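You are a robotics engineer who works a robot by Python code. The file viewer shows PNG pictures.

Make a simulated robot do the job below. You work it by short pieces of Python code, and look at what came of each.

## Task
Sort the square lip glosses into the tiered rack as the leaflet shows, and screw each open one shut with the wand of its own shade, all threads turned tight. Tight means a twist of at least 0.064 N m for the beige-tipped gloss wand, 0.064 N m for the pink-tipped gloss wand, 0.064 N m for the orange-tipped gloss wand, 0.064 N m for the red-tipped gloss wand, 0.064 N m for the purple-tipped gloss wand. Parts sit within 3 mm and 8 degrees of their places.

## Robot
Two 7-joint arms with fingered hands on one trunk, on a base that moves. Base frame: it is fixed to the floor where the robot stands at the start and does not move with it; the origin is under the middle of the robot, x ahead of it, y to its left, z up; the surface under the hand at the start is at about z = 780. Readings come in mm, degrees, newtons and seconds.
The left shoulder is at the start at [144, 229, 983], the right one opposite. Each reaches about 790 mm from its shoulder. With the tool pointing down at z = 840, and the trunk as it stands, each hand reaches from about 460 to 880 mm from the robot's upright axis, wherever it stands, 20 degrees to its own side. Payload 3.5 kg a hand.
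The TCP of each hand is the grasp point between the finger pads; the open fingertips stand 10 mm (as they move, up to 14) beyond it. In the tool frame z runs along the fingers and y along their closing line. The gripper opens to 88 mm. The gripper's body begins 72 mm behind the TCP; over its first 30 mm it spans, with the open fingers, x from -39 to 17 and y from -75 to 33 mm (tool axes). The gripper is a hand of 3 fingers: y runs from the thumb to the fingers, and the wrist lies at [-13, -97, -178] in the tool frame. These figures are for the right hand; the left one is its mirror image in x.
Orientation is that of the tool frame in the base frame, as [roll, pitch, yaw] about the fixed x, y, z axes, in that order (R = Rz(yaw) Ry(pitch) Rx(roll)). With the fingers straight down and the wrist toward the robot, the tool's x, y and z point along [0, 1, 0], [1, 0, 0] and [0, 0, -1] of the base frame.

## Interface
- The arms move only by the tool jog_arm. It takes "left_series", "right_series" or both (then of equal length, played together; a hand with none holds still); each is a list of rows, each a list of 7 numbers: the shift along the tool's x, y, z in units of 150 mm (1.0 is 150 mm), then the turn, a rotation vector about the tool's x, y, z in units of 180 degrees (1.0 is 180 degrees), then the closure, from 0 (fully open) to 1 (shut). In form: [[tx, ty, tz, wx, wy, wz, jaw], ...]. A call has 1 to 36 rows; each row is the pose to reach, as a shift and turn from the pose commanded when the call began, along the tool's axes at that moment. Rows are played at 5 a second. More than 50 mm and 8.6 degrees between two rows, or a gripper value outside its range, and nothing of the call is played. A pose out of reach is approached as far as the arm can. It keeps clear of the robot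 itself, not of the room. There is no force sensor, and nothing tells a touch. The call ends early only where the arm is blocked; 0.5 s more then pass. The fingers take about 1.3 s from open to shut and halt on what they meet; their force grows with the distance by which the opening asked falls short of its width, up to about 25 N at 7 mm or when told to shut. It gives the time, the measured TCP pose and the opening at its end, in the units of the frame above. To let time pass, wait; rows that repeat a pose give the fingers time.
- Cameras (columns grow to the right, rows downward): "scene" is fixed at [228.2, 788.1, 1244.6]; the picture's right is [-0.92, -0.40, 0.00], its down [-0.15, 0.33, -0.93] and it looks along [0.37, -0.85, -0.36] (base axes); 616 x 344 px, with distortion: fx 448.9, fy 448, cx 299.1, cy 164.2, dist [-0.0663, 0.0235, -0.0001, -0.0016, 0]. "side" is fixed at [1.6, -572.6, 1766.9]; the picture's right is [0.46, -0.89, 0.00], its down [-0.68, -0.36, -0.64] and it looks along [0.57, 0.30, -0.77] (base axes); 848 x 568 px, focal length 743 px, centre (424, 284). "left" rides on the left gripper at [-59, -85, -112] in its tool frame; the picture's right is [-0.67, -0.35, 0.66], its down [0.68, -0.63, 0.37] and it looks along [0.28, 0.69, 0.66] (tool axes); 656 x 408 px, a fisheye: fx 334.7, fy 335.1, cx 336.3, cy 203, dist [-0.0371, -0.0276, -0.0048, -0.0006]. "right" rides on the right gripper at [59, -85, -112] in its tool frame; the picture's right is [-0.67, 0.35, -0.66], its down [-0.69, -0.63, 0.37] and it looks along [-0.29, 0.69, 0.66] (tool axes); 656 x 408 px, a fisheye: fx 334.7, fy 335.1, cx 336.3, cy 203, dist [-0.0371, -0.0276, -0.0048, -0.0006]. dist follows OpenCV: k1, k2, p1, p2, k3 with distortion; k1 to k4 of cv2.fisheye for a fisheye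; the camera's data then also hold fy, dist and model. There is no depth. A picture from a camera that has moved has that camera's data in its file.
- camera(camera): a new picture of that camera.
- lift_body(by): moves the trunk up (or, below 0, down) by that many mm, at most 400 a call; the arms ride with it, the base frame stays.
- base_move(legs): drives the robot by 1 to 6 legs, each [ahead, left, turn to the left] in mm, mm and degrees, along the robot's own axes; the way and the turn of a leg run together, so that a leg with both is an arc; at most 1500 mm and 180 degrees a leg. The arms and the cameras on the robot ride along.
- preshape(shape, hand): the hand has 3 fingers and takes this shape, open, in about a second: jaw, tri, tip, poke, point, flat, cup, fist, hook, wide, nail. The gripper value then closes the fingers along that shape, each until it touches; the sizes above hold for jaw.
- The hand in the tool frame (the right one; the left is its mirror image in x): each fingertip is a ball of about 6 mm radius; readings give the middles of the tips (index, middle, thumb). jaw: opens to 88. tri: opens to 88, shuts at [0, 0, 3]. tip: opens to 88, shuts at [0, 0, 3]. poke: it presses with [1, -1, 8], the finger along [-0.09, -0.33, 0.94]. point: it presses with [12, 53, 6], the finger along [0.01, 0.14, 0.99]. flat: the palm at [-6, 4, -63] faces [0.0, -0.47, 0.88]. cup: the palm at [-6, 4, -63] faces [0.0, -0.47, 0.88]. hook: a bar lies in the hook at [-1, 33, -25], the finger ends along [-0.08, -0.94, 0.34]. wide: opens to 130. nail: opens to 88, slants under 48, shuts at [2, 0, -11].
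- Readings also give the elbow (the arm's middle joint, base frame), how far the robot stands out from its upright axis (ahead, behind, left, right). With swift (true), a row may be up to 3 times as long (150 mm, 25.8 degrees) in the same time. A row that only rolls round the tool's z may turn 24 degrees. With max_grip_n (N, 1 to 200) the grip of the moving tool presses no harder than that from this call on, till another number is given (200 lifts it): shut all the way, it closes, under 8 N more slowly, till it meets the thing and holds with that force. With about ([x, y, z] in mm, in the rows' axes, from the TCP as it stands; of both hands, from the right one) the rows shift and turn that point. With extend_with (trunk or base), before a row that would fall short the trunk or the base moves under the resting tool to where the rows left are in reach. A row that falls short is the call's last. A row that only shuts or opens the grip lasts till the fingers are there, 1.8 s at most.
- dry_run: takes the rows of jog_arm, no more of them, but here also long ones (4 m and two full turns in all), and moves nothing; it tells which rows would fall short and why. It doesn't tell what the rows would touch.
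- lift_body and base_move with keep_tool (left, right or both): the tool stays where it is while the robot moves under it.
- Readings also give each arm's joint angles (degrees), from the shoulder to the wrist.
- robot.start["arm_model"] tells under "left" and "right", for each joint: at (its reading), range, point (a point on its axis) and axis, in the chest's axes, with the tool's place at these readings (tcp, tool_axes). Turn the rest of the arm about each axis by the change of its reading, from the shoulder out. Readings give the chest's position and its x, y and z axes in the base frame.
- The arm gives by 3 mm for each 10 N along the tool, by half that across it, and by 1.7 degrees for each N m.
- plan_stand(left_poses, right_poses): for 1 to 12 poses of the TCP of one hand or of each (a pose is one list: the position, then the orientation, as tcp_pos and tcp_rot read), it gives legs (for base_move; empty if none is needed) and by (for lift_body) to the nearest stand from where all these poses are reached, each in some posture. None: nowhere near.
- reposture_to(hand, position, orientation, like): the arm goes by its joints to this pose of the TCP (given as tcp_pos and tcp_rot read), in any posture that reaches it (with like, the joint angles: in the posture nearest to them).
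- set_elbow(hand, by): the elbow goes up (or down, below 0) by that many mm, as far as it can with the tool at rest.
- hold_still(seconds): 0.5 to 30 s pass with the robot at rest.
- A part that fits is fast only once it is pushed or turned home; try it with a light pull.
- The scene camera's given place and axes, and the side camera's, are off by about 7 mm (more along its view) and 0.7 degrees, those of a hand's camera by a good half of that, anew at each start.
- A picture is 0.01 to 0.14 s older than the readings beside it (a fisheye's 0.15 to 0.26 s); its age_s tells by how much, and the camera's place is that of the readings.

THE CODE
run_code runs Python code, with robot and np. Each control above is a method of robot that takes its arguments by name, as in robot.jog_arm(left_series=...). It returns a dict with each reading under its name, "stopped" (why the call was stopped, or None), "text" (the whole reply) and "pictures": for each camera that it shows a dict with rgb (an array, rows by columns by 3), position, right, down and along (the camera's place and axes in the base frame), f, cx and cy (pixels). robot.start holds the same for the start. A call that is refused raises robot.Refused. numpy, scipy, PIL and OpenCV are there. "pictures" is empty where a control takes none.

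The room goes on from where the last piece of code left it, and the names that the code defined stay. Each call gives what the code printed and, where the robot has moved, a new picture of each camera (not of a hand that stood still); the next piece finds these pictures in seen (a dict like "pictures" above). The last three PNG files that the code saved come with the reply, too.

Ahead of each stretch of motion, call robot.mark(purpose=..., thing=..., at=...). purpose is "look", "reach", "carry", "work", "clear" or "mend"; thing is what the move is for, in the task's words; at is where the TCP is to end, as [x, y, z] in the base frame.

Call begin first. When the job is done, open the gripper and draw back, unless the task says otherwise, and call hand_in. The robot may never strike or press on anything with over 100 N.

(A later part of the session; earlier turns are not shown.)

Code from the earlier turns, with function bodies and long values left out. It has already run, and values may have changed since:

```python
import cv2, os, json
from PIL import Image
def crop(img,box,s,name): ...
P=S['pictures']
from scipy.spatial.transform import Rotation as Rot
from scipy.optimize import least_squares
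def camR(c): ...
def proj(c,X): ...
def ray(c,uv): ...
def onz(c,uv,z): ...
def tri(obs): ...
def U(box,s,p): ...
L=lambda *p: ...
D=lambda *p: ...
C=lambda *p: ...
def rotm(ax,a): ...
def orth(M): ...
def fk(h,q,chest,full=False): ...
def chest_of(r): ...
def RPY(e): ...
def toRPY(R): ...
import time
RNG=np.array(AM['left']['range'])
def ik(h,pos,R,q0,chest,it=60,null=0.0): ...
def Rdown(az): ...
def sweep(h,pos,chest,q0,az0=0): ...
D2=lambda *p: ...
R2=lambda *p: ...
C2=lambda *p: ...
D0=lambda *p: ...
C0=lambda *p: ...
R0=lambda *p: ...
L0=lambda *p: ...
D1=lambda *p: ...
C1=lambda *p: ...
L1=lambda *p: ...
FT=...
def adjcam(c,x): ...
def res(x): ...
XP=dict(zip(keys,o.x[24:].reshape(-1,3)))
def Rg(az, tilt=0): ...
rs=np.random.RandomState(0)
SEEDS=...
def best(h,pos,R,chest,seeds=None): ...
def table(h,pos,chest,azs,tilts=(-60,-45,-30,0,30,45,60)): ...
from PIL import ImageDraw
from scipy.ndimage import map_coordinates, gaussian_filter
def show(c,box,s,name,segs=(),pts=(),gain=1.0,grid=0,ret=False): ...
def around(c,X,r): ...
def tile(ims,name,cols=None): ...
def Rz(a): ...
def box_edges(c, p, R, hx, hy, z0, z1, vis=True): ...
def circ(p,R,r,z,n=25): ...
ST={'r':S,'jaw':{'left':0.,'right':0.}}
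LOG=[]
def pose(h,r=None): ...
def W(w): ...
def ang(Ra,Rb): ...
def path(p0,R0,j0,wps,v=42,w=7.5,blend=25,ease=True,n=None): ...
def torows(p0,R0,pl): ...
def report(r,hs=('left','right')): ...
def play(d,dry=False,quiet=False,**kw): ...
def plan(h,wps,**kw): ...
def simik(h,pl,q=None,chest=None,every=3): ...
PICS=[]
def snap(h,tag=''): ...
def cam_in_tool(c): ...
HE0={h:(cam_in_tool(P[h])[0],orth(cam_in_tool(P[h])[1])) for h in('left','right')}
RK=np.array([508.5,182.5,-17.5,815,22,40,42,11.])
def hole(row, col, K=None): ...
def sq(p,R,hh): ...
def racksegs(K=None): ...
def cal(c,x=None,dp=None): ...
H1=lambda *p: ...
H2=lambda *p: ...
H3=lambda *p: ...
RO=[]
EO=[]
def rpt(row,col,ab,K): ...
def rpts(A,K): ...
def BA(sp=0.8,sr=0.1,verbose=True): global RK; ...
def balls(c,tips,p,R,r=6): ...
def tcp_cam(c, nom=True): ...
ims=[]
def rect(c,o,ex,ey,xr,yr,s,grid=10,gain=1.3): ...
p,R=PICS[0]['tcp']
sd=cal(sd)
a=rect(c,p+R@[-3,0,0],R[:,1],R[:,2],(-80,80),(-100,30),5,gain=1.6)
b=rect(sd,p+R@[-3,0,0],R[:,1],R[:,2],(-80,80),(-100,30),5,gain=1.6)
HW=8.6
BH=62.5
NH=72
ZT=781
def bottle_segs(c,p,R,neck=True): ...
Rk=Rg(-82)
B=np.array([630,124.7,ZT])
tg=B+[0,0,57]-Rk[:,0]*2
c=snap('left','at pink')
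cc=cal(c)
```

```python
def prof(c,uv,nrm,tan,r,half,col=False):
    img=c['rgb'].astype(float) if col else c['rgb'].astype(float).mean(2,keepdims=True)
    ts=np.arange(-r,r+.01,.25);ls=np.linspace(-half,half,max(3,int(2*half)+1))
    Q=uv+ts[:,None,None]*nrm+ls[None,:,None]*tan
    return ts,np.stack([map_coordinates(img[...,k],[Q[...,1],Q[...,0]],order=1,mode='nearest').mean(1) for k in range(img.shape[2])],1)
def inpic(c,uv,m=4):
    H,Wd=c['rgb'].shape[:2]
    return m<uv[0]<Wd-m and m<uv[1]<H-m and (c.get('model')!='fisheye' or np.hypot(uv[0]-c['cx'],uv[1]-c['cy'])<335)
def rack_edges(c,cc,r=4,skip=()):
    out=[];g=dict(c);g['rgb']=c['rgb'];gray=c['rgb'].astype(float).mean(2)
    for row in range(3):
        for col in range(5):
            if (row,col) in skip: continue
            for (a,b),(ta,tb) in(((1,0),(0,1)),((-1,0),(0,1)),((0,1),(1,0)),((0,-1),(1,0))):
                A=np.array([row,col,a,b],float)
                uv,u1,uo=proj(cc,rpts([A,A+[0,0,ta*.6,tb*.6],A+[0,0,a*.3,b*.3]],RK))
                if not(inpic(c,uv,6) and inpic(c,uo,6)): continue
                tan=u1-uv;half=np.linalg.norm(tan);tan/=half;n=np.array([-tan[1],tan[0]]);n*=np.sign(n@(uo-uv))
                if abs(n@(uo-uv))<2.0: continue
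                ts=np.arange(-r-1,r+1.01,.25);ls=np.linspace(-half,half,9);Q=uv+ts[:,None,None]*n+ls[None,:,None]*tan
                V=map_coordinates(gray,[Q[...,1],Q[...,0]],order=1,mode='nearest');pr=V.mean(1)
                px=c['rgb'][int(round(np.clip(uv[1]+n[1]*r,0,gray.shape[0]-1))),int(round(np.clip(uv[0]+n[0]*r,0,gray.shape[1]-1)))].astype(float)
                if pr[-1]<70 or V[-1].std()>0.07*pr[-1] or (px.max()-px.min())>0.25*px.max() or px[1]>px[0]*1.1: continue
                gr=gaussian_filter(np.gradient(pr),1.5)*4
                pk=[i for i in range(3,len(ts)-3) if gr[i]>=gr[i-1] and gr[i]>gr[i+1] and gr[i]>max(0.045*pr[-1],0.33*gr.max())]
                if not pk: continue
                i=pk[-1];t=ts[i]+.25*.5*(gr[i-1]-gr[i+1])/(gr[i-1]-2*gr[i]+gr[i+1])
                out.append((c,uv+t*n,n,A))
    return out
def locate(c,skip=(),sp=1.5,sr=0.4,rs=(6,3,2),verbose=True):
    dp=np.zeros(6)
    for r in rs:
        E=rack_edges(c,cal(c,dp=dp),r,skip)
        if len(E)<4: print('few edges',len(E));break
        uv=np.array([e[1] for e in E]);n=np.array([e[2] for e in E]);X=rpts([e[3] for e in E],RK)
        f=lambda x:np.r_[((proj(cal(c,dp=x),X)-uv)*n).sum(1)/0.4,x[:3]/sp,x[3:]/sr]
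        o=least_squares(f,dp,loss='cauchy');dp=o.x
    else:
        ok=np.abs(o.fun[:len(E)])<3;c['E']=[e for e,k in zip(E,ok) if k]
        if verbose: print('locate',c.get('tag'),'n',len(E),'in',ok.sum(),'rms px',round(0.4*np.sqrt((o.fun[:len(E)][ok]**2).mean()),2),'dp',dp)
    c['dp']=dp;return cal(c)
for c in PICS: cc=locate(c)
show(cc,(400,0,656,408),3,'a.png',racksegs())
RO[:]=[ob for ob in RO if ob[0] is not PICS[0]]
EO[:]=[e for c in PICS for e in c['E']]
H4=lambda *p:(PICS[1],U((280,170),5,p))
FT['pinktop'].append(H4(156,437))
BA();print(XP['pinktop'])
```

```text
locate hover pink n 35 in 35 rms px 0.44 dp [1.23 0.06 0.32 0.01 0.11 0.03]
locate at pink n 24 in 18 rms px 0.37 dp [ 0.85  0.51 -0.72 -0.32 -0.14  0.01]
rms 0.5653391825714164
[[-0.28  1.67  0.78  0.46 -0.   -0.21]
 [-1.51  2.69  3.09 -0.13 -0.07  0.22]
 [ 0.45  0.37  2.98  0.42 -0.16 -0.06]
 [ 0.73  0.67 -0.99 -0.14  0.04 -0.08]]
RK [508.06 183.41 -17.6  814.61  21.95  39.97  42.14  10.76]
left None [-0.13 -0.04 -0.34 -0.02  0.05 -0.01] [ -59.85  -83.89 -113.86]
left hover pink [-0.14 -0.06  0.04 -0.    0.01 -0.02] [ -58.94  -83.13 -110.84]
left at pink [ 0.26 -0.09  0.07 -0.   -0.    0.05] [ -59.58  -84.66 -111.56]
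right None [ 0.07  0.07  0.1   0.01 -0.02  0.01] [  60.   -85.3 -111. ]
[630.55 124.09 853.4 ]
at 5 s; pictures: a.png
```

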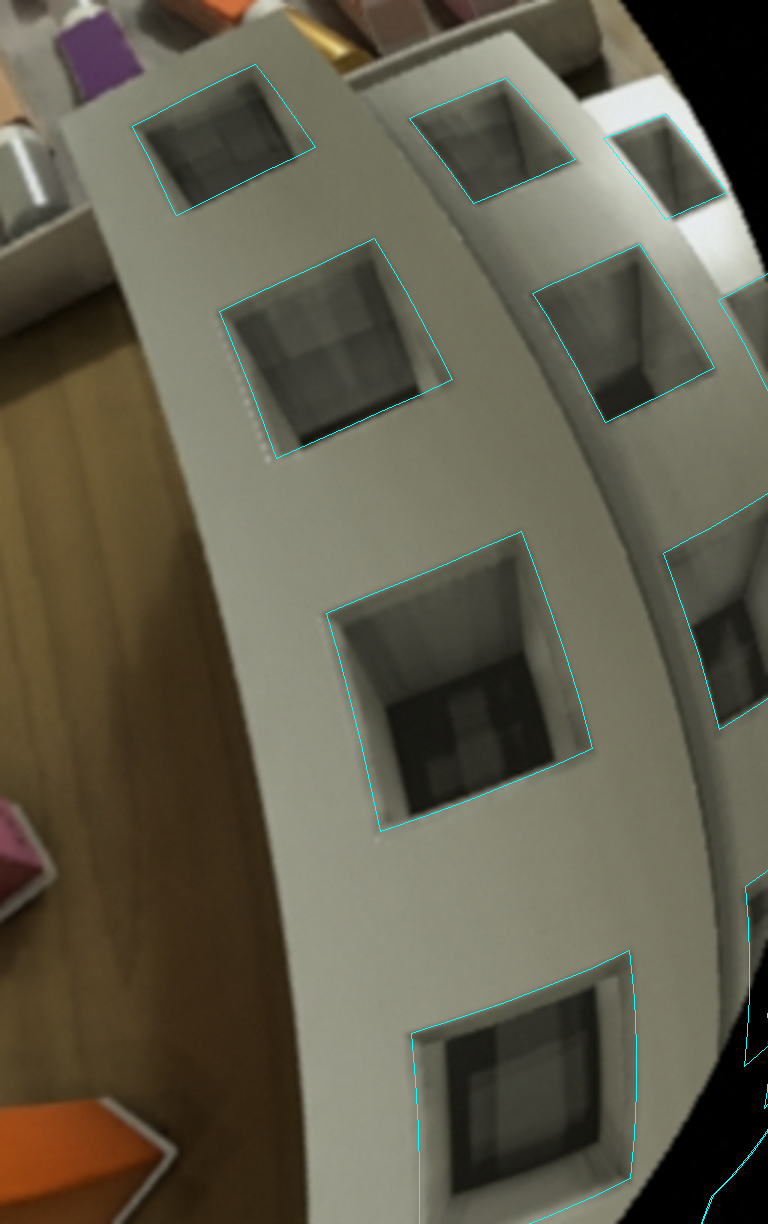

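```python
MIR=np.diag([-1.,1,1])
MS=[]
def addms(c):
    p,R=c['tcp'];t=R.T@(c['position']-p);M=orth(camR(c))@R
    if c['name']=='right': t=MIR@t;M=np.diag([-1.,1,1])@M@MIR
    MS.append((t,M))
def mount(h):
    t=np.array([-59,-85,-112.]);M=orth(np.mean([m[1] for m in MS],0))
    return (t,M) if h=='left' else (MIR@t,np.diag([-1.,1,1])@M@MIR)
for c in[P['left'],P['right']]+PICS: addms(c)
print(mount('left'),mount('right'))
def tcp_cam(c):
    t,M=mount(c['name']);R=orth(camR(c)).T@M;return c['position']-R@t,R
def rpose(h,r=None):
    r=r or ST['r'];return np.array(r[h+'_tcp_pos'],float),RPY(r[h+'_tcp_rot'])
CUR={}
def snap(h,tag=''):
    r=robot.camera(camera=h);c=r['pictures'][h];c['name']=h;c['tag']=tag
    if h in('left','right'):
        if h+'_tcp_pos' in r: ST['r']=r
        c['tcp']=rpose(h);c['tips']=ST['r'][h+'_fingertips'];c['w']=ST['r'][h+'_grip_width'];CUR[h]=c
    return c
def pose(h):
    if h not in CUR: snap(h)
    return tcp_cam(CUR[h])
def play(d,dry=False,quiet=False,tag='',rows=None,**kw):
    n=max(len(v) for v in d.values());a={}
    for h,pl in d.items():
        pl=pl+[pl[-1]]*(n-len(pl));a[h+'_series']=torows(*pose(h),pl)
    if dry:
        r=robot.dry_run(**a);print(n,'rows;',r['text'].split('\n')[0] if 'every row is in reach' in r['text'] else r['text']);return r
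    r=robot.jog_arm(**a,**kw);ST['r']=r;LOG.append((d,r));CUR.clear()
    for h in d:
        ST['jaw'][h]=d[h][-1][2];c=snap(h,tag);PICS.append(c);addms(c)
        if not quiet:
            p,R=pose(h);print(h,p,toRPY(R),'miss',p-d[h][-1][0],np.degrees(Rot.from_matrix(R@d[h][-1][1].T).as_rotvec()),'w',r[h+'_grip_width'],'rows',n,'\n   q',r[h+'_joint angles'],'elb',r[h+'_elbow'],'t',r['t'],'stopped',r['stopped'])
    if r['stopped']: print(r['text'])
    return r
def grip(h,jaw,n=1,**kw):
    p,R=pose(h);r=play({h:[(p,R,jaw)]*n},**kw);print('   tips',r[h+'_fingertips']);return r
r=grip('left',1.0,max_grip_n=12,tag='pink held')
c=CUR['left'];cc=locate(c)
show(cc,(280,170,480,370),5,'a.png',bottle_segs(cc,B,Rz(8))+balls(cc,c['tips'],*pose('left')),gain=1.4)
```

```text
(array([ -59.,  -85., -112.]), array([[-0.67, -0.35,  0.66],
       [ 0.68, -0.63,  0.37],
       [ 0.29,  0.69,  0.66]])) (array([  59.,  -85., -112.]), array([[-0.67,  0.35, -0.66],
       [-0.68, -0.63,  0.37],
       [-0.29,  0.69,  0.66]]))
left [627.07 123.3  837.3 ] [-179.62    0.23    7.82] miss [-0.23  0.11  0.38] [ 0.01  0.01 -0.  ] w 15.5 rows 1 
   q [90.0, 54.6, -42.0, 83.0, 129.9, -95.8, -7.6] elb [407.0, 388.0, 931.6] t 6.5 stopped None
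   tips [[-4.7, 14.1, 2.5], [9.3, 13.3, 4.2], [0.6, -13.5, 2.0]]
locate pink held n 26 in 20 rms px 0.48 dp [-0.17 -0.11 -0.63 -0.09 -0.15 -0.02]
at 6 s; pictures: scene, left, side, a.png
```

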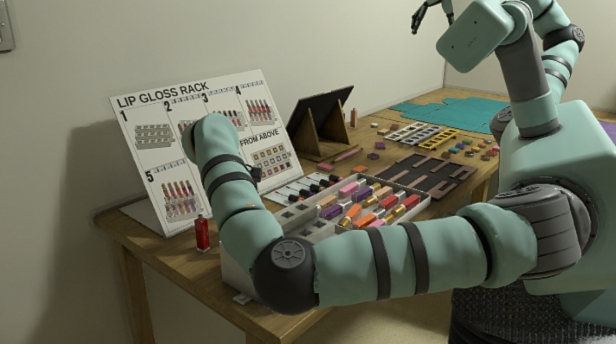

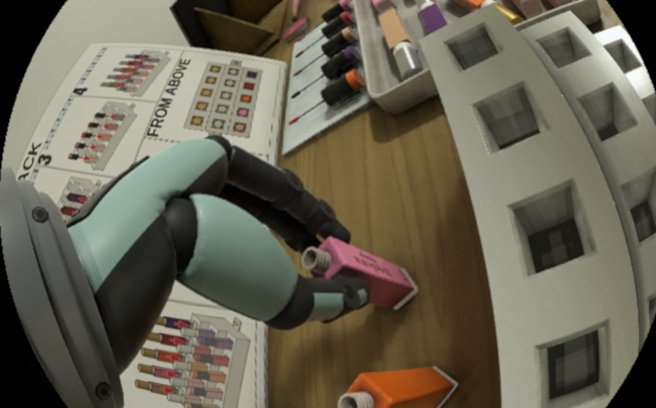

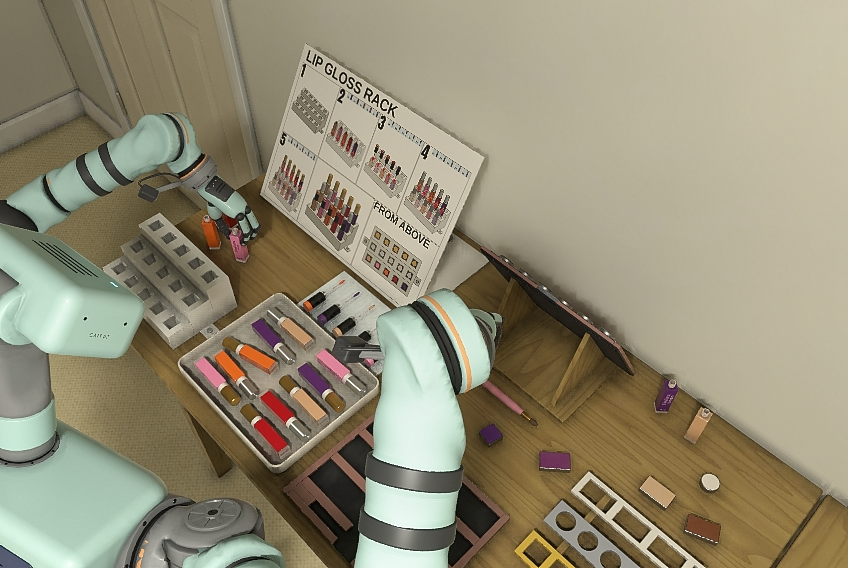

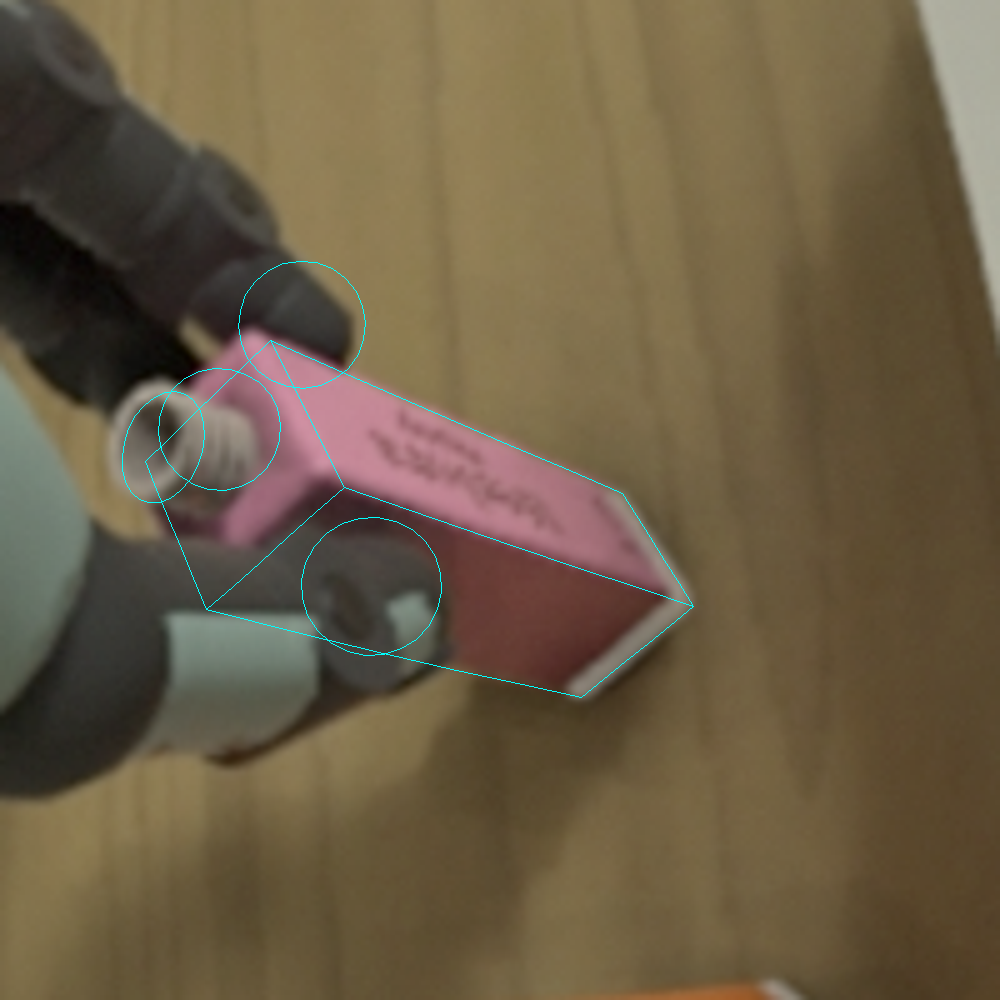

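```python
def seg_dist(Pn,a,b):
    d=b-a;t=np.clip(((Pn-a)@d)/(d@d),0,1);return np.linalg.norm(Pn-(a+t[:,None]*d),axis=1)
def finger_caps(c):
    # rough capsules of the fingers in the world, for masking
    p,R=tcp_cam(c);sg=1 if c['name']=='left' else -1;i,m,t=[np.array(v) for v in c['tips']]
    cp=[(i,i+[-3*sg,18,-30],8),(m,m+[5*sg,18,-30],8),(t,t+[-2*sg,-10,-35],9.5),(t+[-2*sg,-10,-35],np.array([-8*sg,-28,-70]),16)]
    return [(p+R@a,p+R@b,r) for a,b,r in cp]
def occluded(cc,X,caps):
    s=np.linspace(0.5,0.97,40)[:,None];Pn=cc['position']+s*(X-cc['position'])
    return any((seg_dist(Pn,a,b)<r).any() for a,b,r in caps)
def edge_obs(c,cc,samples,r,caps=(),thr=4):
    # samples: list of (X,tangent3d,tag)
    out=[];img=c.setdefault('f32',c['rgb'].astype(np.float32))
    for k,(X,T,*_) in enumerate(samples):
        uv,u1=proj(cc,[X,X+T*0.5])
        if not inpic(c,uv,r+2) or occluded(cc,X,caps): continue
        tan=(u1-uv)/np.linalg.norm(u1-uv);n=np.array([-tan[1],tan[0]])
        ts=np.arange(-r-1,r+1.01,.25);ls=np.linspace(-1.5,1.5,4);Q=uv+ts[:,None,None]*n+ls[None,:,None]*tan
        V=np.stack([map_coordinates(img[...,j],[Q[...,1],Q[...,0]],order=1,mode='nearest').mean(1) for j in range(3)],1)
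        g=np.linalg.norm(gaussian_filter(np.gradient(V,axis=0),(1.5,0)),axis=1)*4
        gw=g*np.exp(-.5*(ts/(r*1.0))**2)
        pk=[i for i in range(3,len(ts)-3) if g[i]>=g[i-1] and g[i]>g[i+1] and g[i]>thr]
        if not pk: continue
        i=max(pk,key=lambda i:gw[i]);t=ts[i]+.125*(g[i-1]-g[i+1])/(g[i-1]-2*g[i]+g[i+1])
        out.append((k,uv+t*n,n))
    return out
def box_samples(cp,hw,z0,z1,step=4):
    S_=[]
    for a,b in box_edges({'position':cp},np.zeros(3),np.eye(3),hw,hw,z0,z1):
        l=np.linalg.norm(b-a);n=max(2,int(l/step))
        for s in np.linspace(2.5/l,1-2.5/l,n): S_.append((a+s*(b-a),(b-a)/l))
    return S_
def cyl_samples(cp,rad,z0,z1,step=4):
    d=np.hypot(cp[0],cp[1]);a0=np.arctan2(cp[1],cp[0]);da=np.arccos(min(rad/d,1))
    return [(np.array([rad*np.cos(a),rad*np.sin(a),z]),np.array([0,0,1.])) for a in(a0+da,a0-da) for z in np.linspace(z0,z1,max(2,int((z1-z0)/step)))]
def ring_samples(cp,rad,z,half=0,n=12):
    a0=np.arctan2(cp[1],cp[0]);A=np.linspace(0,2*np.pi,n,endpoint=False) if half==0 else a0+(0 if half>0 else np.pi)+np.linspace(-1.2,1.2,n//2+1)
    return [(np.array([rad*np.cos(a),rad*np.sin(a),z]),np.array([-np.sin(a),np.cos(a),0])) for a in A]
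DIM=dict(hw=8.6,bh=64.,nh=72.5,nr=5.3)
def open_model(cp): return box_samples(cp,DIM['hw'],0,DIM['bh'])+ring_samples(cp,DIM['nr'],DIM['nh'],-1)
def fit(views,model,p,R,sp=(2,2,2),sr=(2,2,2),rs=(5,3,2),Rp=None,pivot=None,verbose=True):
    # views: list of (raw pic, calibrated cam); priors sp/sr along the axes Rp (default world)
    Rp=np.eye(3) if Rp is None else Rp;x=np.zeros(6);sp=np.array(sp,float);sr=np.array(sr,float);pv=p if pivot is None else p+R@np.array(pivot,float)
    def T(x):
        Q=Rot.from_rotvec(Rp@np.radians(x[3:])).as_matrix();return pv+Q@(p-pv)+Rp@x[:3],Q@R
    for r in rs:
        pp,RR=T(x);D_=[]
        for c,cc in views:
            sm=model(RR.T@(cc['position']-pp));caps=finger_caps(c) if c['name'] in('left','right') else ()
            ob=edge_obs(c,cc,[(pp+RR@a,RR@t) for a,t in sm],r if c['name'] in('left','right') else min(r,2.5),caps)
            if ob: D_.append((cc,np.array([sm[k][0] for k,_,_ in ob]),np.array([b for _,b,_ in ob]),np.array([n for _,_,n in ob])))
        def f(x):
            pp,RR=T(x);e=np.concatenate([((proj(cc,pp+Xl@RR.T)-uv)*n).sum(1)/0.6 for cc,Xl,uv,n in D_])
            return np.r_[np.sign(e)*np.sqrt(np.log1p(e*e))*0.6,x[:3]/sp,x[3:]/sr]
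        o=least_squares(f,x);x=o.x
    pp,RR=T(x);e=np.concatenate([((proj(cc,pp+Xl@RR.T)-uv)*n).sum(1) for cc,Xl,uv,n in D_])
    if verbose: print('fit n',len(e),'in',(abs(e)<1).sum(),'med px',round(np.median(abs(e)),2),'x',x,'sd',np.sqrt(np.diag(np.linalg.inv(o.jac.T@o.jac))))
    fit.cost=np.log1p((e/.6)**2).mean()
    return pp,RR
def bottle_segs(c,p,R): return box_edges(c,p,R,DIM['hw'],DIM['hw'],0,DIM['bh'])+[circ(p,R,DIM['nr'],DIM['nh'])]
V=[(c,cal(c)) for c in PICS[:2]]
for hw in(8.3,8.6,8.9):
  for bh in(63,64,65):
    DIM.update(hw=hw,bh=bh);o_=[]
    for B_,yw in(([630,124.5,781],8),([631.3,187,781],29.5)):
        p_,R_=fit(V,open_model,np.array(B_,float),Rz(yw),sr=(.05,.05,3),verbose=False);o_+=[p_,toRPY(R_)[2].round(1),round(fit.cost,2)]
    print(hw,bh,*o_)
```

```text
8.3 63 [628.57 126.17 782.76] 5.9 0.54 [629.62 187.44 783.76] 28.9 0.63
8.3 64 [628.15 126.65 784.6 ] 6.0 0.57 [629.57 187.4  783.73] 28.7 0.62
8.3 65 [628.32 126.48 783.55] 6.0 0.51 [629.29 187.51 784.81] 28.9 0.55
8.6 63 [629.43 125.44 781.68] 6.3 0.44 [630.98 187.21 782.2 ] 29.0 0.47
8.6 64 [629.62 125.21 780.85] 6.3 0.39 [630.76 187.25 782.13] 29.0 0.47
8.6 65 [629.36 125.52 781.75] 6.5 0.39 [630.62 187.28 782.61] 28.9 0.44
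8.9 63 [630.56 124.44 779.38] 6.8 0.51 [632.11 187.09 780.86] 29.3 0.65
8.9 64 [630.62 124.37 779.25] 6.9 0.5 [632.03 187.09 780.36] 29.2 0.62
8.9 65 [630.71 124.22 778.79] 6.8 0.46 [631.84 187.16 780.95] 29.4 0.62
at 6 s; pictures: none, as the robot has not moved
```

```python
DIM.update(hw=8.55,bh=65.);ZT=781.5;DEP=28
INH={}
def set_inhand(h,pb,Rb):
    p,R=pose(h);INH[h]=(R.T@(pb-p),R.T@Rb);print('in hand',INH[h][0],'axis',INH[h][1][:,2]*100,'xaxis',INH[h][1][:,0]*100)
def obj(h):
    p,R=pose(h);return p+R@INH[h][0],R@INH[h][1]
def tcp_for(h,pb,Rb):
    R=Rb@INH[h][1].T;return pb-R@INH[h][0],R
def rackR(h,az):
    # upright bottle orientation square to the rack, for which the closing line is nearest to az
    best_=None
    for k in range(4):
        Rb=Rz(RK[2]+90*k);R=Rb@INH[h][1].T;a=np.degrees(np.arctan2(R[1,1],R[0,1]));d=abs((a-az+180)%360-180)
        if best_ is None or d<best_[0]: best_=(d,Rb)
    return best_[1]
c=CUR['left'];cc=cal(c)
pb,Rb=fit([(c,cc)],open_model,np.array([629.6,125,ZT]),Rz(7),sp=(1.5,1.5,.3),sr=(1,1,3));print(pb,toRPY(Rb));set_inhand('left',pb,Rb)
show(cc,(280,170,480,370),5,'a.png',bottle_segs(cc,pb,Rb),gain=1.4)
Rb2=rackR('left',-107);H=hole(0,1)
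p1,R1=tcp_for('left',H+[0,0,12],Rb2);p0,R0=pose('left')
pl=plan('left',[(p0+[0,0,100],R0,None,30),([p1[0],p1[1],p0[2]+100],R1,None),(p1,R1,None,25)],blend=22)
simik('left',pl);play({'left':pl},dry=True)
robot.mark(purpose='carry',thing='pink open lip gloss',at=list(p1-[0,0,40]))
r=play({'left':pl},tag='pink over f2')
c=CUR['left'];cc=locate(c,skip=[(0,1)])
pb,Rb=fit([(c,cc)],open_model,*obj('left'),sp=(.5,.5,.3),sr=(1,1,1),pivot=(0,0,53));print('bottle-hole',Rz(RK[2]).T@(pb-H),toRPY(Rb));set_inhand('left',pb,Rb)
show(cc,(280,130,540,390),4,'b.png',bottle_segs(cc,pb,Rb)+racksegs(),gain=1.4)
```

```text
fit n 45 in 42 med px 0.12 x [-0.22  0.08  0.03  0.42  0.22  2.73] sd [0.26 0.29 0.29 0.52 0.44 0.76]
[629.38 125.08 781.53] [0.44 0.16 9.73]
in hand [ 2.76 -1.07 55.77] axis [  -0.11    0.1  -100.  ] xaxis [99.94 -3.33 -0.11]
0 [627. 123. 846.] [ 90.  53. -40.  82. 130. -98.  -6.] 0.0 34 [412. 383. 928.]
3 [626. 124. 929.] [ 100.   53.  -38.   77.  138. -110.    2.] 0.0 26 [422. 369. 969.]
6 [539. 188. 937.] [  93.   69.  -36.   93.  159. -115.   -6.] 0.0 5 [371. 442. 978.]
9 [477. 234. 911.] [  63.   66.    1.  104.  163. -133.    2.] 75.2 1 [320. 475. 888.]
11 [477. 234. 882.] [  73.   78.  -25.  107.  163. -115.  -18.] 2.8 1 [316. 488. 947.]
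12 rows; left hand would fall short: row 8, 9, 10, 11 (row 8: joint 5 at its end (1 is at the shoulder); short by 9.0 mm and 1.0 degrees; another posture of the arm reaches the last pose; with extend_with the robot looks for a place from which the rows are in reach)
left fingertips at the last pose, as now bent (base frame): [[469.0, 223.0, 878.0], [482.0, 219.0, 877.0], [483.0, 248.0, 879.0]]
left [514.21 207.59 936.49] [180.    -0.38 -12.62] miss [ 37.12 -26.6   54.11] [-0.07 -0.43  6.88] w 13.5 rows 12 
   q [86.7, 71.4, -27.2, 98.1, 163.8, -120.4, -4.6] elb [355.5, 458.7, 965.4] t 8.7 stopped None
locate pink over f2 n 31 in 27 rms px 0.29 dp [-0.85  0.22 -0.41 -0.35 -0.03  0.09]
fit n 47 in 45 med px 0.36 x [-0.77 -0.51 -0.   -0.7  -0.52  1.69] sd [0.17 0.39 0.29 0.53 0.3  0.65]
bottle-hole [ 43.8  -14.9   66.15] [-0.56 -1.07 -9.01]
in hand [ 2.74  0.1  55.76] axis [ -1.26  -0.85 -99.99] xaxis [99.79 -6.29 -1.21]
at 9 s; pictures: scene, left, side, a.png, b.png
```

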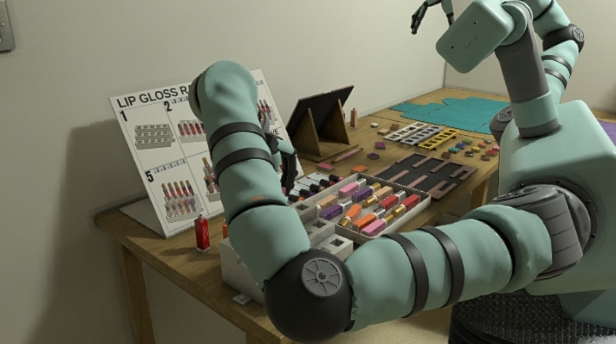

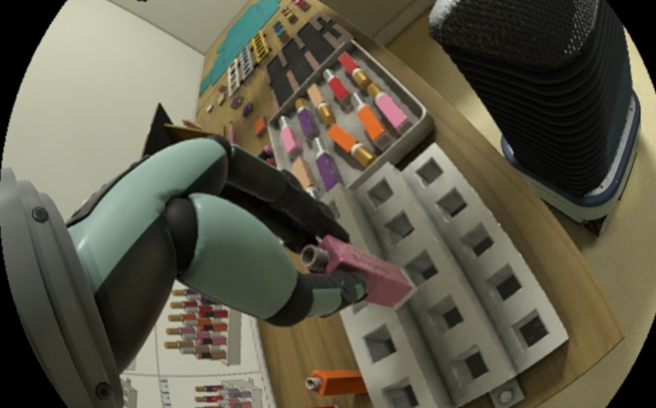

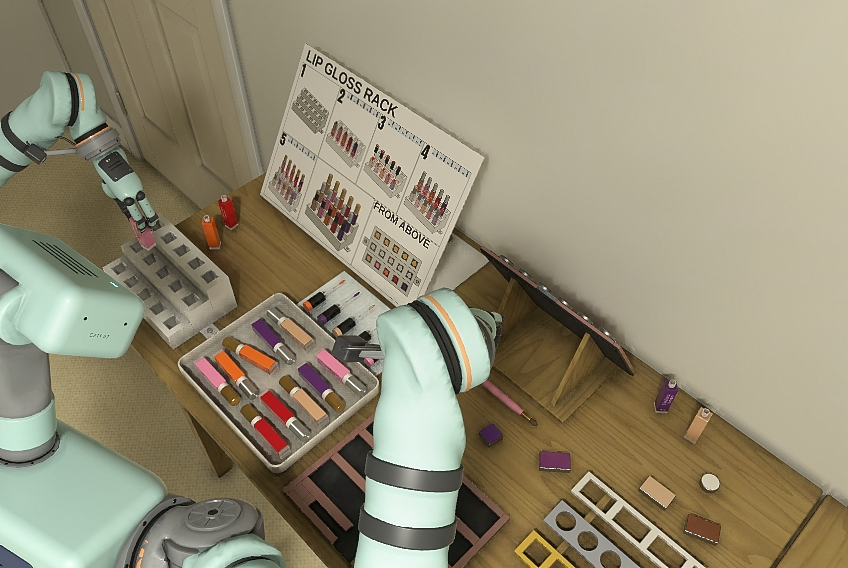

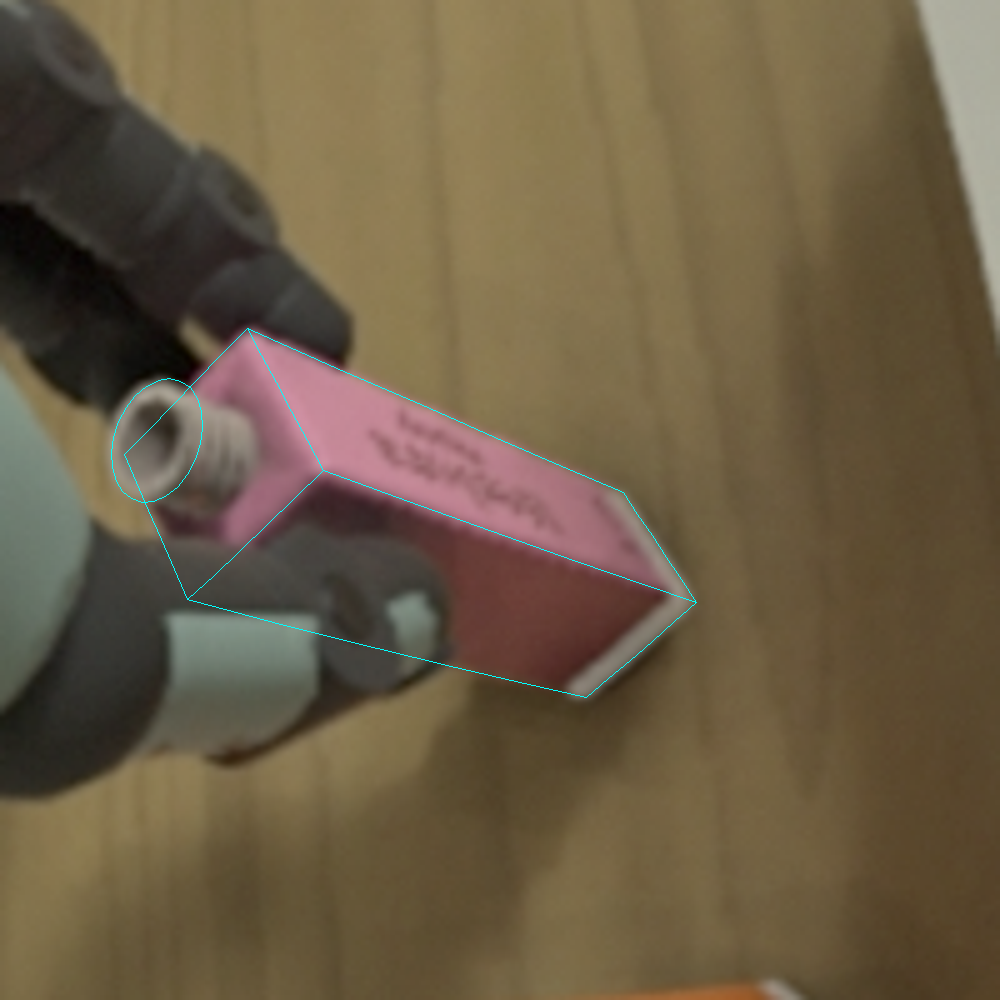

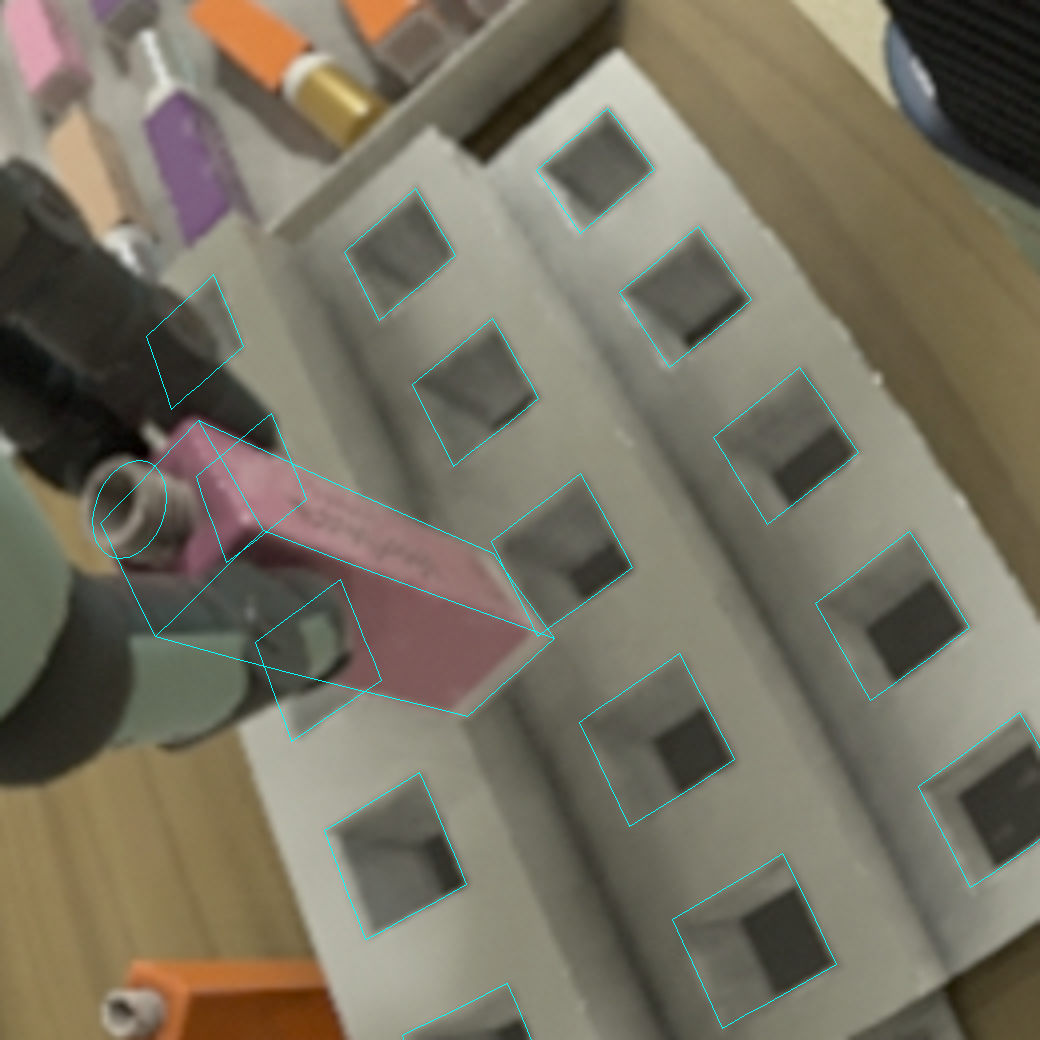

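```python
print(ST['r']['text'])
def family(h,pos,R,chest,n=60):
    sols=[]
    for i in range(n):
        q0=rs.uniform(RNG[:,0],RNG[:,1]);q,e,m=ik(h,np.array(pos,float),R,q0,chest,80,0)
        if e<3: sols.append((np.sign(q[5]),fk(h,q,chest,True)[2][3],q,m))
    sols.sort(key=lambda s:(s[0],s[1][2]))
    last=None
    for s in sols:
        if last is None or s[0]!=last[0] or np.abs(s[2]-last[2]).max()>12: print('  ',s[2].round(),'m',round(s[3]),'elbow',s[1].round());last=s
ch=chest_of(ST['r'])
print('f2 az-107');family('left',hole(0,1)+[0,0,30],Rg(-107.5),ch)
print('f4 az-107');family('left',hole(0,3)+[0,0,30],Rg(-107.5),ch)
print('f2 az-17');family('left',hole(0,1)+[0,0,30],Rg(-17.5),ch)
```

```text
t: 8.7
left_tcp_pos: [513.8, 207.0, 934.8]
left_tcp_rot: [179.9, -0.3, -12.5]
left_grip_width: 13.5
left_shape: jaw
left_fingertips: [[-3.3, 13.4, 3.6], [10.0, 12.4, 2.3], [0.5, -13.1, 1.4]]
left_joint angles: [86.7, 71.4, -27.2, 98.1, 163.8, -120.4, -4.6]
left_elbow: [355.5, 458.7, 965.4]
left hand out of reach, approached as far as the arm can: row 8 (row 8: joint 5 at its end (1 is at the shoulder); short by 9.0 mm and 1.0 degrees)
right_tcp_pos: [376.9, -416.7, 1141.3]
right_tcp_rot: [180.0, -0.1, 90.0]
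right_grip_width: 87.6
right_shape: jaw
right_fingertips: [[4.8, 48.9, 2.0], [-8.8, 50.0, 3.6], [0.3, -50.2, 0.8]]
right_joint angles: [81.7, 137.4, -16.6, 97.7, 164.5, -113.1, 51.0]
right_elbow: [69.7, -473.9, 1126.8]
left joints allow a turn about the tool's z of: [0.0, -170.0]
trunk travel left (down, up): [-65.0, 390.0]
robot x, y, heading: [1.0, -1.1, -0.1]
stands out: [601.0, 245.0, 532.0, 546.0]
chest position: [91.0, -0.1, 965.6]
chest axes: [[0.9204, 0.0003, -0.391], [0.0, 1.0, 0.0006], [0.391, -0.0005, 0.9204]]
f2 az-107
   [  61.   58.   -4.  108.  162. -139.    4.] m 2 elbow [331. 452. 849.]
   [  65.   73.  -18.  108.  157. -116.  -16.] m 7 elbow [313. 485. 909.]
   [104.  92. -75. 110. 162. -87. -46.] m 2 elbow [ 291.  494. 1032.]
   [ 141.   -8.  120.  110.  -28. -164. -102.] m 0 elbow [ 391.   69. 1060.]
   [ -13.  146.   21.  102. -162.  -73.  -85.] m 1 elbow [ 279.  406. 1152.]
   [  61.   49.    3.  108. -149.  162.   62.] m 2 elbow [344. 421. 819.]
   [  64.   70.  -15.  108. -104.  119.   86.] m 36 elbow [316. 481. 898.]
   [ 94.  90. -63. 110. -72.  90.  85.] m 34 elbow [ 293.  497. 1015.]
   [-62. 129.  88. 100. -63.  86.  78.] m 4 elbow [ 280.  476. 1050.]
   [141.  -8. 121. 110.   5. 163. -69.] m 1 elbow [ 391.   70. 1061.]
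   [-37. 132.  57. 101. -50.  79.  72.] m 15 elbow [ 278.  461. 1087.]
   [146.  -4. 127. 109.  17. 145. -52.] m 19 elbow [ 385.   79. 1089.]
   [ 145.   89. -126.  109.  -52.   75.   74.] m 21 elbow [ 287.  471. 1099.]
   [149.  -1. 132. 109.  21. 137. -44.] m 15 elbow [ 381.   87. 1108.]
   [-15. 143.  24. 102. -27.  74.  57.] m 4 elbow [ 278.  416. 1144.]
   [158.   9. 145. 109.  26. 115. -25.] m 2 elbow [ 365.  126. 1162.]
f4 az-107
   [  65.   45.   -6.  116.  158. -143.   22.] m 6 elbow [363. 394. 815.]
   [  66.   53.  -12.  117.  152. -127.    9.] m 12 elbow [357. 424. 845.]
   [  73.   68.  -27.  117.  148. -104.   -9.] m 16 elbow [344. 462. 910.]
   [ 83.  77. -42. 117. 149. -91. -20.] m 15 elbow [334. 475. 960.]
   [ 96.  82. -60. 118. 152. -82. -29.] m 12 elbow [ 327.  478. 1003.]
   [106.  84. -74. 118. 154. -76. -35.] m 10 elbow [ 323.  475. 1029.]
   [117.  85. -86. 119. 156. -72. -41.] m 8 elbow [ 320.  471. 1051.]
   [-60. 135.  90. 109. 159. -75. -44.] m 5 elbow [ 303.  457. 1052.]
   [119.  85. -90. 119. 156. -71. -42.] m 8 elbow [ 319.  469. 1057.]
   [ 149.  -21.  127.  118.  -22. -163.  -95.] m 1 elbow [ 338.   10. 1058.]
   [-56. 135.  85. 109. 161. -73. -46.] m 3 elbow [ 302.  455. 1060.]
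   [ 154.  -17.  134.  118.  -40. -146. -109.] m 6 elbow [ 335.   18. 1086.]
   [ 136.   84. -111.  118.  162.  -65.  -51.] m 2 elbow [ 314.  457. 1092.]
   [ 157.  -14.  138.  117.  -48. -137. -114.] m 9 elbow [ 332.   26. 1104.]
   [  65.   48.   -8.  116. -128.  136.   94.] m 28 elbow [361. 406. 826.]
   [ 77.  72. -34. 117. -92.  98. 106.] m 27 elbow [340. 470. 933.]
   [ 92.  81. -55. 118. -78.  84. 104.] m 26 elbow [329. 478. 991.]
   [104.  84. -71. 118. -70.  77. 102.] m 26 elbow [ 324.  476. 1024.]
   [-65. 135.  96. 109. -66.  76.  96.] m 1 elbow [ 305.  459. 1043.]
   [148. -21. 126. 118.  10. 164. -62.] m 0 elbow [ 339.    9. 1057.]
   [ 140.   83. -116.  118.  -51.   63.   92.] m 26 elbow [ 313.  453. 1102.]
   [-35. 138.  59. 109. -45.  66.  86.] m 9 elbow [ 296.  436. 1102.]
   [159. -12. 142. 117.  30. 131. -33.] m 5 elbow [ 330.   34. 1119.]
   [ 150.   80. -129.  118.  -43.   60.   87.] m 18 elbow [ 311.  439. 1126.]
   [-23. 142.  44. 110. -33.  63.  78.] m 5 elbow [ 292.  417. 1130.]
f2 az-17
   [  53.   46.    9.  139.  132. -164.  106.] m 0 elbow [318. 421. 786.]
   [ 59.  93. -19. 139. 101. -86.  76.] m 5 elbow [249. 521. 981.]
   [ 80. 101. -44. 140.  98. -74.  74.] m 4 elbow [ 237.  518. 1028.]
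   [-61. 117.  92. 133.  94. -66.  71.] m 5 elbow [ 223.  506. 1055.]
   [-33. 118.  64. 133.  96. -62.  70.] m 11 elbow [ 221.  502. 1069.]
   [ 153.  -23.  125.  141.  -34. -105.  -71.] m 0 elbow [ 322.    1. 1071.]
   [163. -15. 137. 140. -43. -89. -82.] m 4 elbow [ 309.   20. 1126.]
   [ 16. 139.   7. 136.  95. -31.  67.] m 8 elbow [ 204.  434. 1171.]
   [  52.   77.   -4.  138. -143.  108. -169.] m 3 elbow [272. 508. 903.]
   [  61.   94.  -21.  139. -128.   84. -153.] m 5 elbow [246. 521. 989.]
   [157. -20. 129. 141.  82. 100.  44.] m 3 elbow [ 318.    6. 1089.]
   [165. -13. 139. 140.  85.  87.  45.] m 4 elbow [ 307.   24. 1134.]
   [  16.  141.    5.  136. -100.   29. -129.] m 6 elbow [ 203.  427. 1178.]
at 9 s; pictures: none, as the robot has not moved
```

```python
c=CUR['left'];cc=cal(c)
pb,Rb=fit([(c,cc)],open_model,*obj('left'),sp=(1.5,.7,.5),sr=(2,2,3),pivot=(0,0,53));set_inhand('left',pb,Rb)
show(cc,(280,170,480,370),5,'a.png',bottle_segs(cc,pb,Rb),gain=1.4)
def go(d,**kw):
    r=play(d,dry=True)
    if 'every row is in reach' not in r['text']: raise RuntimeError('not in reach')
    return play(d,**kw)
Rb2=rackR('left',-107);H=hole(0,1)
p1,R1=tcp_for('left',H+[0,0,10],Rb2);p0,R0=pose('left');print(p1,toRPY(R1))
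pl=plan('left',[(p1+[4,-2,22],Rz(8)@R1,None,25),(p1,R1,None,20)],blend=10)
simik('left',pl,every=1);play({'left':pl},dry=True)
```

```text
fit n 51 in 48 med px 0.27 x [-0.05 -0.01 -0.05 -0.1  -0.17  1.28] sd [0.2  0.51 0.45 0.64 0.28 0.7 ]
in hand [ 2.87  0.15 55.8 ] axis [ -1.6   -0.91 -99.98] xaxis [99.62 -8.53 -1.52]
[478.01 234.68 880.45] [-179.48    0.92  -22.48]
0 [510. 211. 932.] [  88.   74.  -32.   99.  164. -116.   -9.] 0.0 0 [348. 464. 974.]
1 [497. 221. 918.] [  85.   78.  -32.  102.  164. -114.  -13.] 0.1 0 [332. 477. 974.]
2 [483. 231. 903.] [  79.   79.  -28.  105.  164. -113.  -14.] 0.1 0 [319. 486. 964.]
3 [479. 234. 886.] [  79.   83.  -33.  106.  164. -109.  -24.] 13.3 0 [308. 493. 972.]
4 [478. 235. 880.] [  80.   85.  -37.  106.  164. -107.  -29.] 20.6 0 [302. 496. 979.]
5 rows; left hand would fall short: row 3, 4, 5 (row 3: joint 5 at its end (1 is at the shoulder); short by 20.0 mm and 1.0 degrees; another posture of the arm reaches the last pose; with extend_with the robot looks for a place from which the rows are in reach)
left fingertips at the last pose, as now bent (base frame): [[470.0, 224.0, 877.0], [483.0, 220.0, 877.0], [483.0, 247.0, 878.0]]
at 9 s; pictures: scene, side, a.png
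```

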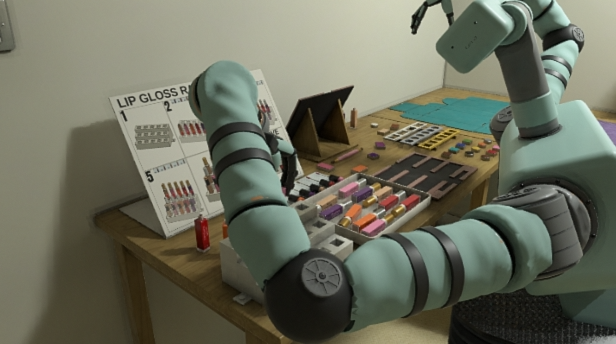

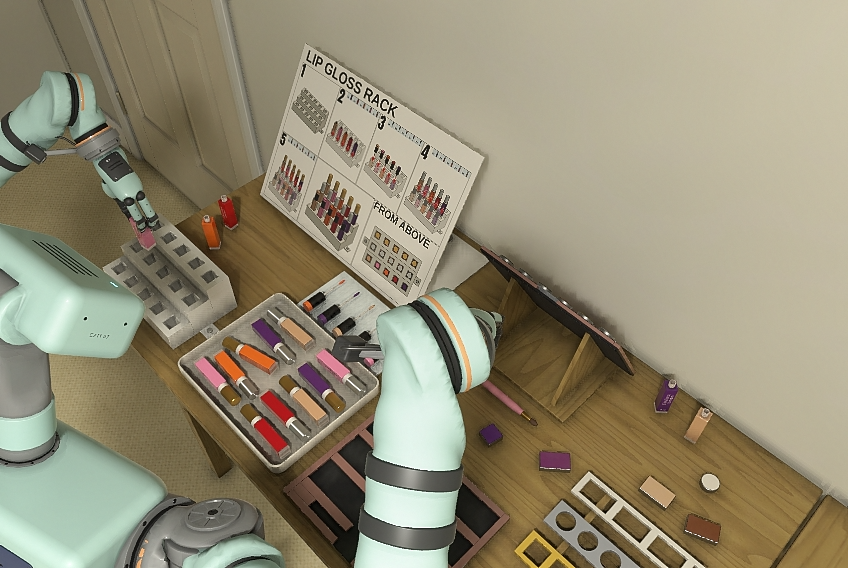

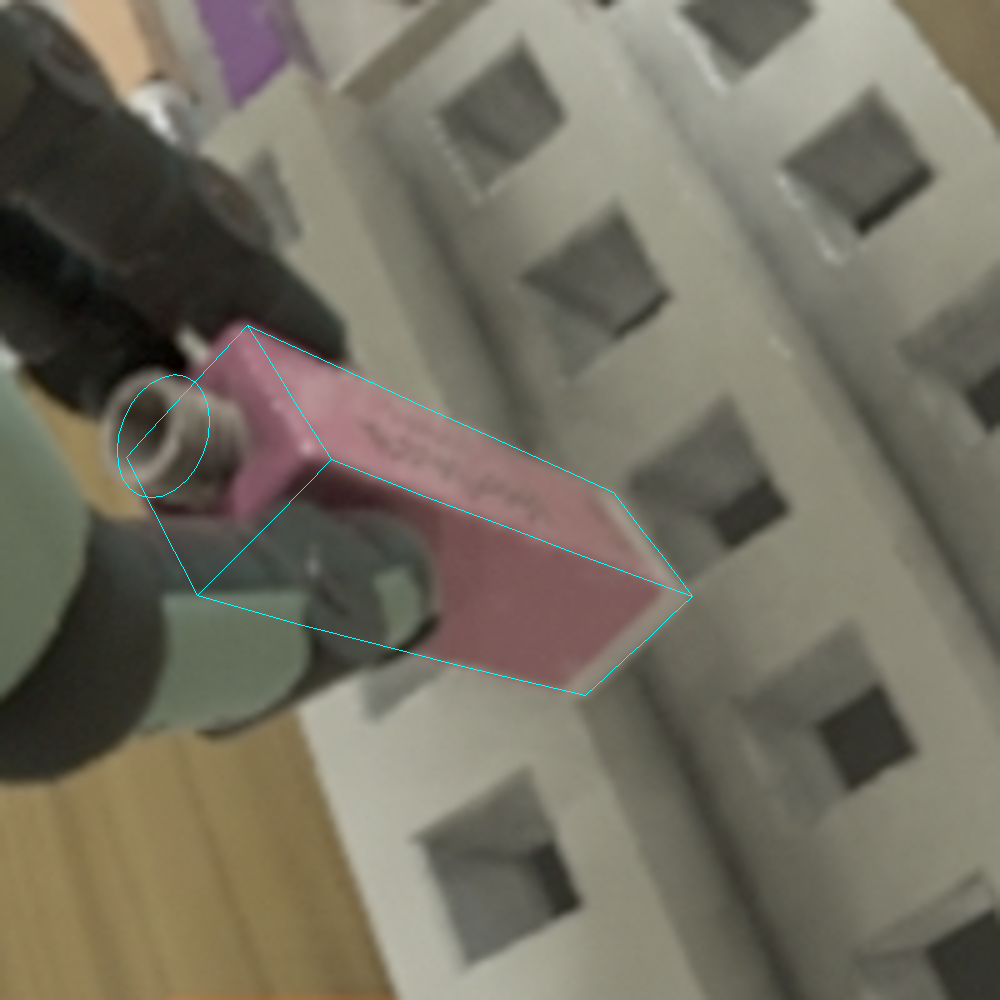

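```python
def azrange(h,pos,chest,az0,tilt=0,mmin=3,step=10):
    b=best(h,pos,Rg(az0,tilt),chest,[s for s in SEEDS if s[5]<0])
    if b[0]<mmin: return None
    out=[]
    for sg in(-1,1):
        q=b[1];az=az0
        while abs(az-az0)<220:
            q,e,m=ik(h,np.array(pos,float),Rg(az+sg*step,tilt),q,chest,14,0.3)
            if e>3 or m<mmin: break
            az+=sg*step
        out.append(az)
    return out
t=time.time()
for dx,dz,dp in((0,0,0),(0,100,0),(0,200,0),(-70,0,0),(-70,100,0),(-30,100,-6),(-60,200,-12)):
    c2=(ch[0]+[dx,0,dz],rotm([0,1,0],np.radians(dp))@ch[1]) if True else None
    print(dx,dz,dp,'L',[azrange('left',hole(0,k)+[0,0,62],c2,-70) for k in(0,2,4)],'R',[azrange('right',hole(0,k)+[0,0,62],c2,60) for k in(0,2,4)],'far',[int(best('right',[655,-676,838],Rg(-9,t_),c2)[0]) for t_ in(0,-30)])
print(time.time()-t, ch[1])
```

```text
0 0 0 L [[-90, 50], [-110, -20], [-120, -50]] R [[-20, 120], [-40, 160], [-40, 150]] far [-12, 51]
0 100 0 L [[-120, 50], [-140, -40], [-150, -60]] R [[-10, 120], [-40, 170], [-30, 170]] far [-12, 50]
0 200 0 L [[-290, 40], [-290, 30], [-290, -30]] R [[0, 110], [-30, 160], [-20, 210]] far [-28, 37]
-70 0 0 L [[-100, 70], [-110, 60], [-120, 50]] R [[0, 90], [-50, 130], [-50, 150]] far [-63, -15]
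-70 100 0 L [[-120, 60], [-130, 40], [-140, 30]] R [[0, 90], [-50, 130], [-40, 170]] far [-64, -19]
-30 100 -6 L [[-120, 50], [-140, 30], [-150, -30]] R [[0, 110], [-40, 150], [-40, 170]] far [-34, 34]
-60 200 -12 L [[-280, 50], [-290, 40], [-290, 20]] R [[20, 80], [-30, 130], [-40, 170]] far [-77, -35]
4.689244985580444 [[ 0.92 -0.    0.39]
 [ 0.    1.   -0.  ]
 [-0.39  0.    0.92]]
at 9 s; pictures: none, as the robot has not moved
```

```python
robot.mark(purpose='carry',thing='pink open lip gloss',at=[478,235,842])
r=robot.lift_body(by=120,keep_tool='left');ST['r']=r;CUR.clear();print(r['text'])
print(pose('left')[0],toRPY(pose('left')[1]))
ch=chest_of(r)
pl=plan('left',[(p1+[4,-2,22],R1,None,25),(p1,R1,None,20)],blend=10)
simik('left',pl,every=1);play({'left':pl},dry=True)
```

```text
t: 11.2
left_tcp_pos: [513.2, 208.4, 935.7]
left_tcp_rot: [179.9, -0.2, -12.5]
left_grip_width: 15.2
left_shape: jaw
left_fingertips: [[-4.8, 13.1, 2.1], [10.0, 12.4, 2.3], [0.7, -13.8, 2.3]]
left_joint angles: [62.1, 54.7, -28.5, 87.9, 142.5, -115.3, -22.8]
left_elbow: [308.0, 430.6, 1022.4]
right_tcp_pos: [377.5, -415.7, 1261.4]
right_tcp_rot: [179.7, 0.3, 90.0]
right_grip_width: 87.6
right_shape: jaw
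right_fingertips: [[4.8, 48.9, 2.0], [-8.8, 50.0, 3.6], [0.3, -50.2, 0.8]]
right_joint angles: [52.6, 134.8, -11.3, 97.3, 156.8, -95.2, 40.9]
right_elbow: [28.1, -466.5, 1297.9]
trunk travel left (down, up): [-185.0, 270.0]
robot x, y, heading: [1.0, -1.1, -0.1]
stands out: [601.0, 230.0, 507.0, 537.0]
chest position: [30.1, -0.9, 1104.3]
chest axes: [[0.981, 0.0001, -0.1939], [0.0, 1.0, 0.0004], [0.1939, -0.0004, 0.981]]
[515.32 206.38 935.46] [179.89  -0.01 -12.59]
0 [511. 210. 931.] [  63.   56.  -32.   87.  144. -113.  -26.] 0.0 20 [ 304.  433. 1030.]
1 [497. 221. 918.] [  62.   59.  -35.   88.  146. -113.  -31.] 0.0 18 [ 295.  443. 1032.]
2 [484. 231. 903.] [  61.   61.  -37.   90.  148. -113.  -36.] 0.0 16 [ 287.  452. 1034.]
3 [479. 234. 886.] [  59.   61.  -38.   91.  146. -110.  -39.] 0.0 18 [ 281.  455. 1029.]
4 [478. 235. 880.] [  59.   62.  -39.   91.  146. -109.  -40.] 0.0 18 [ 280.  456. 1028.]
5 rows; every row is in reach
at 11 s; pictures: scene, right, side
```

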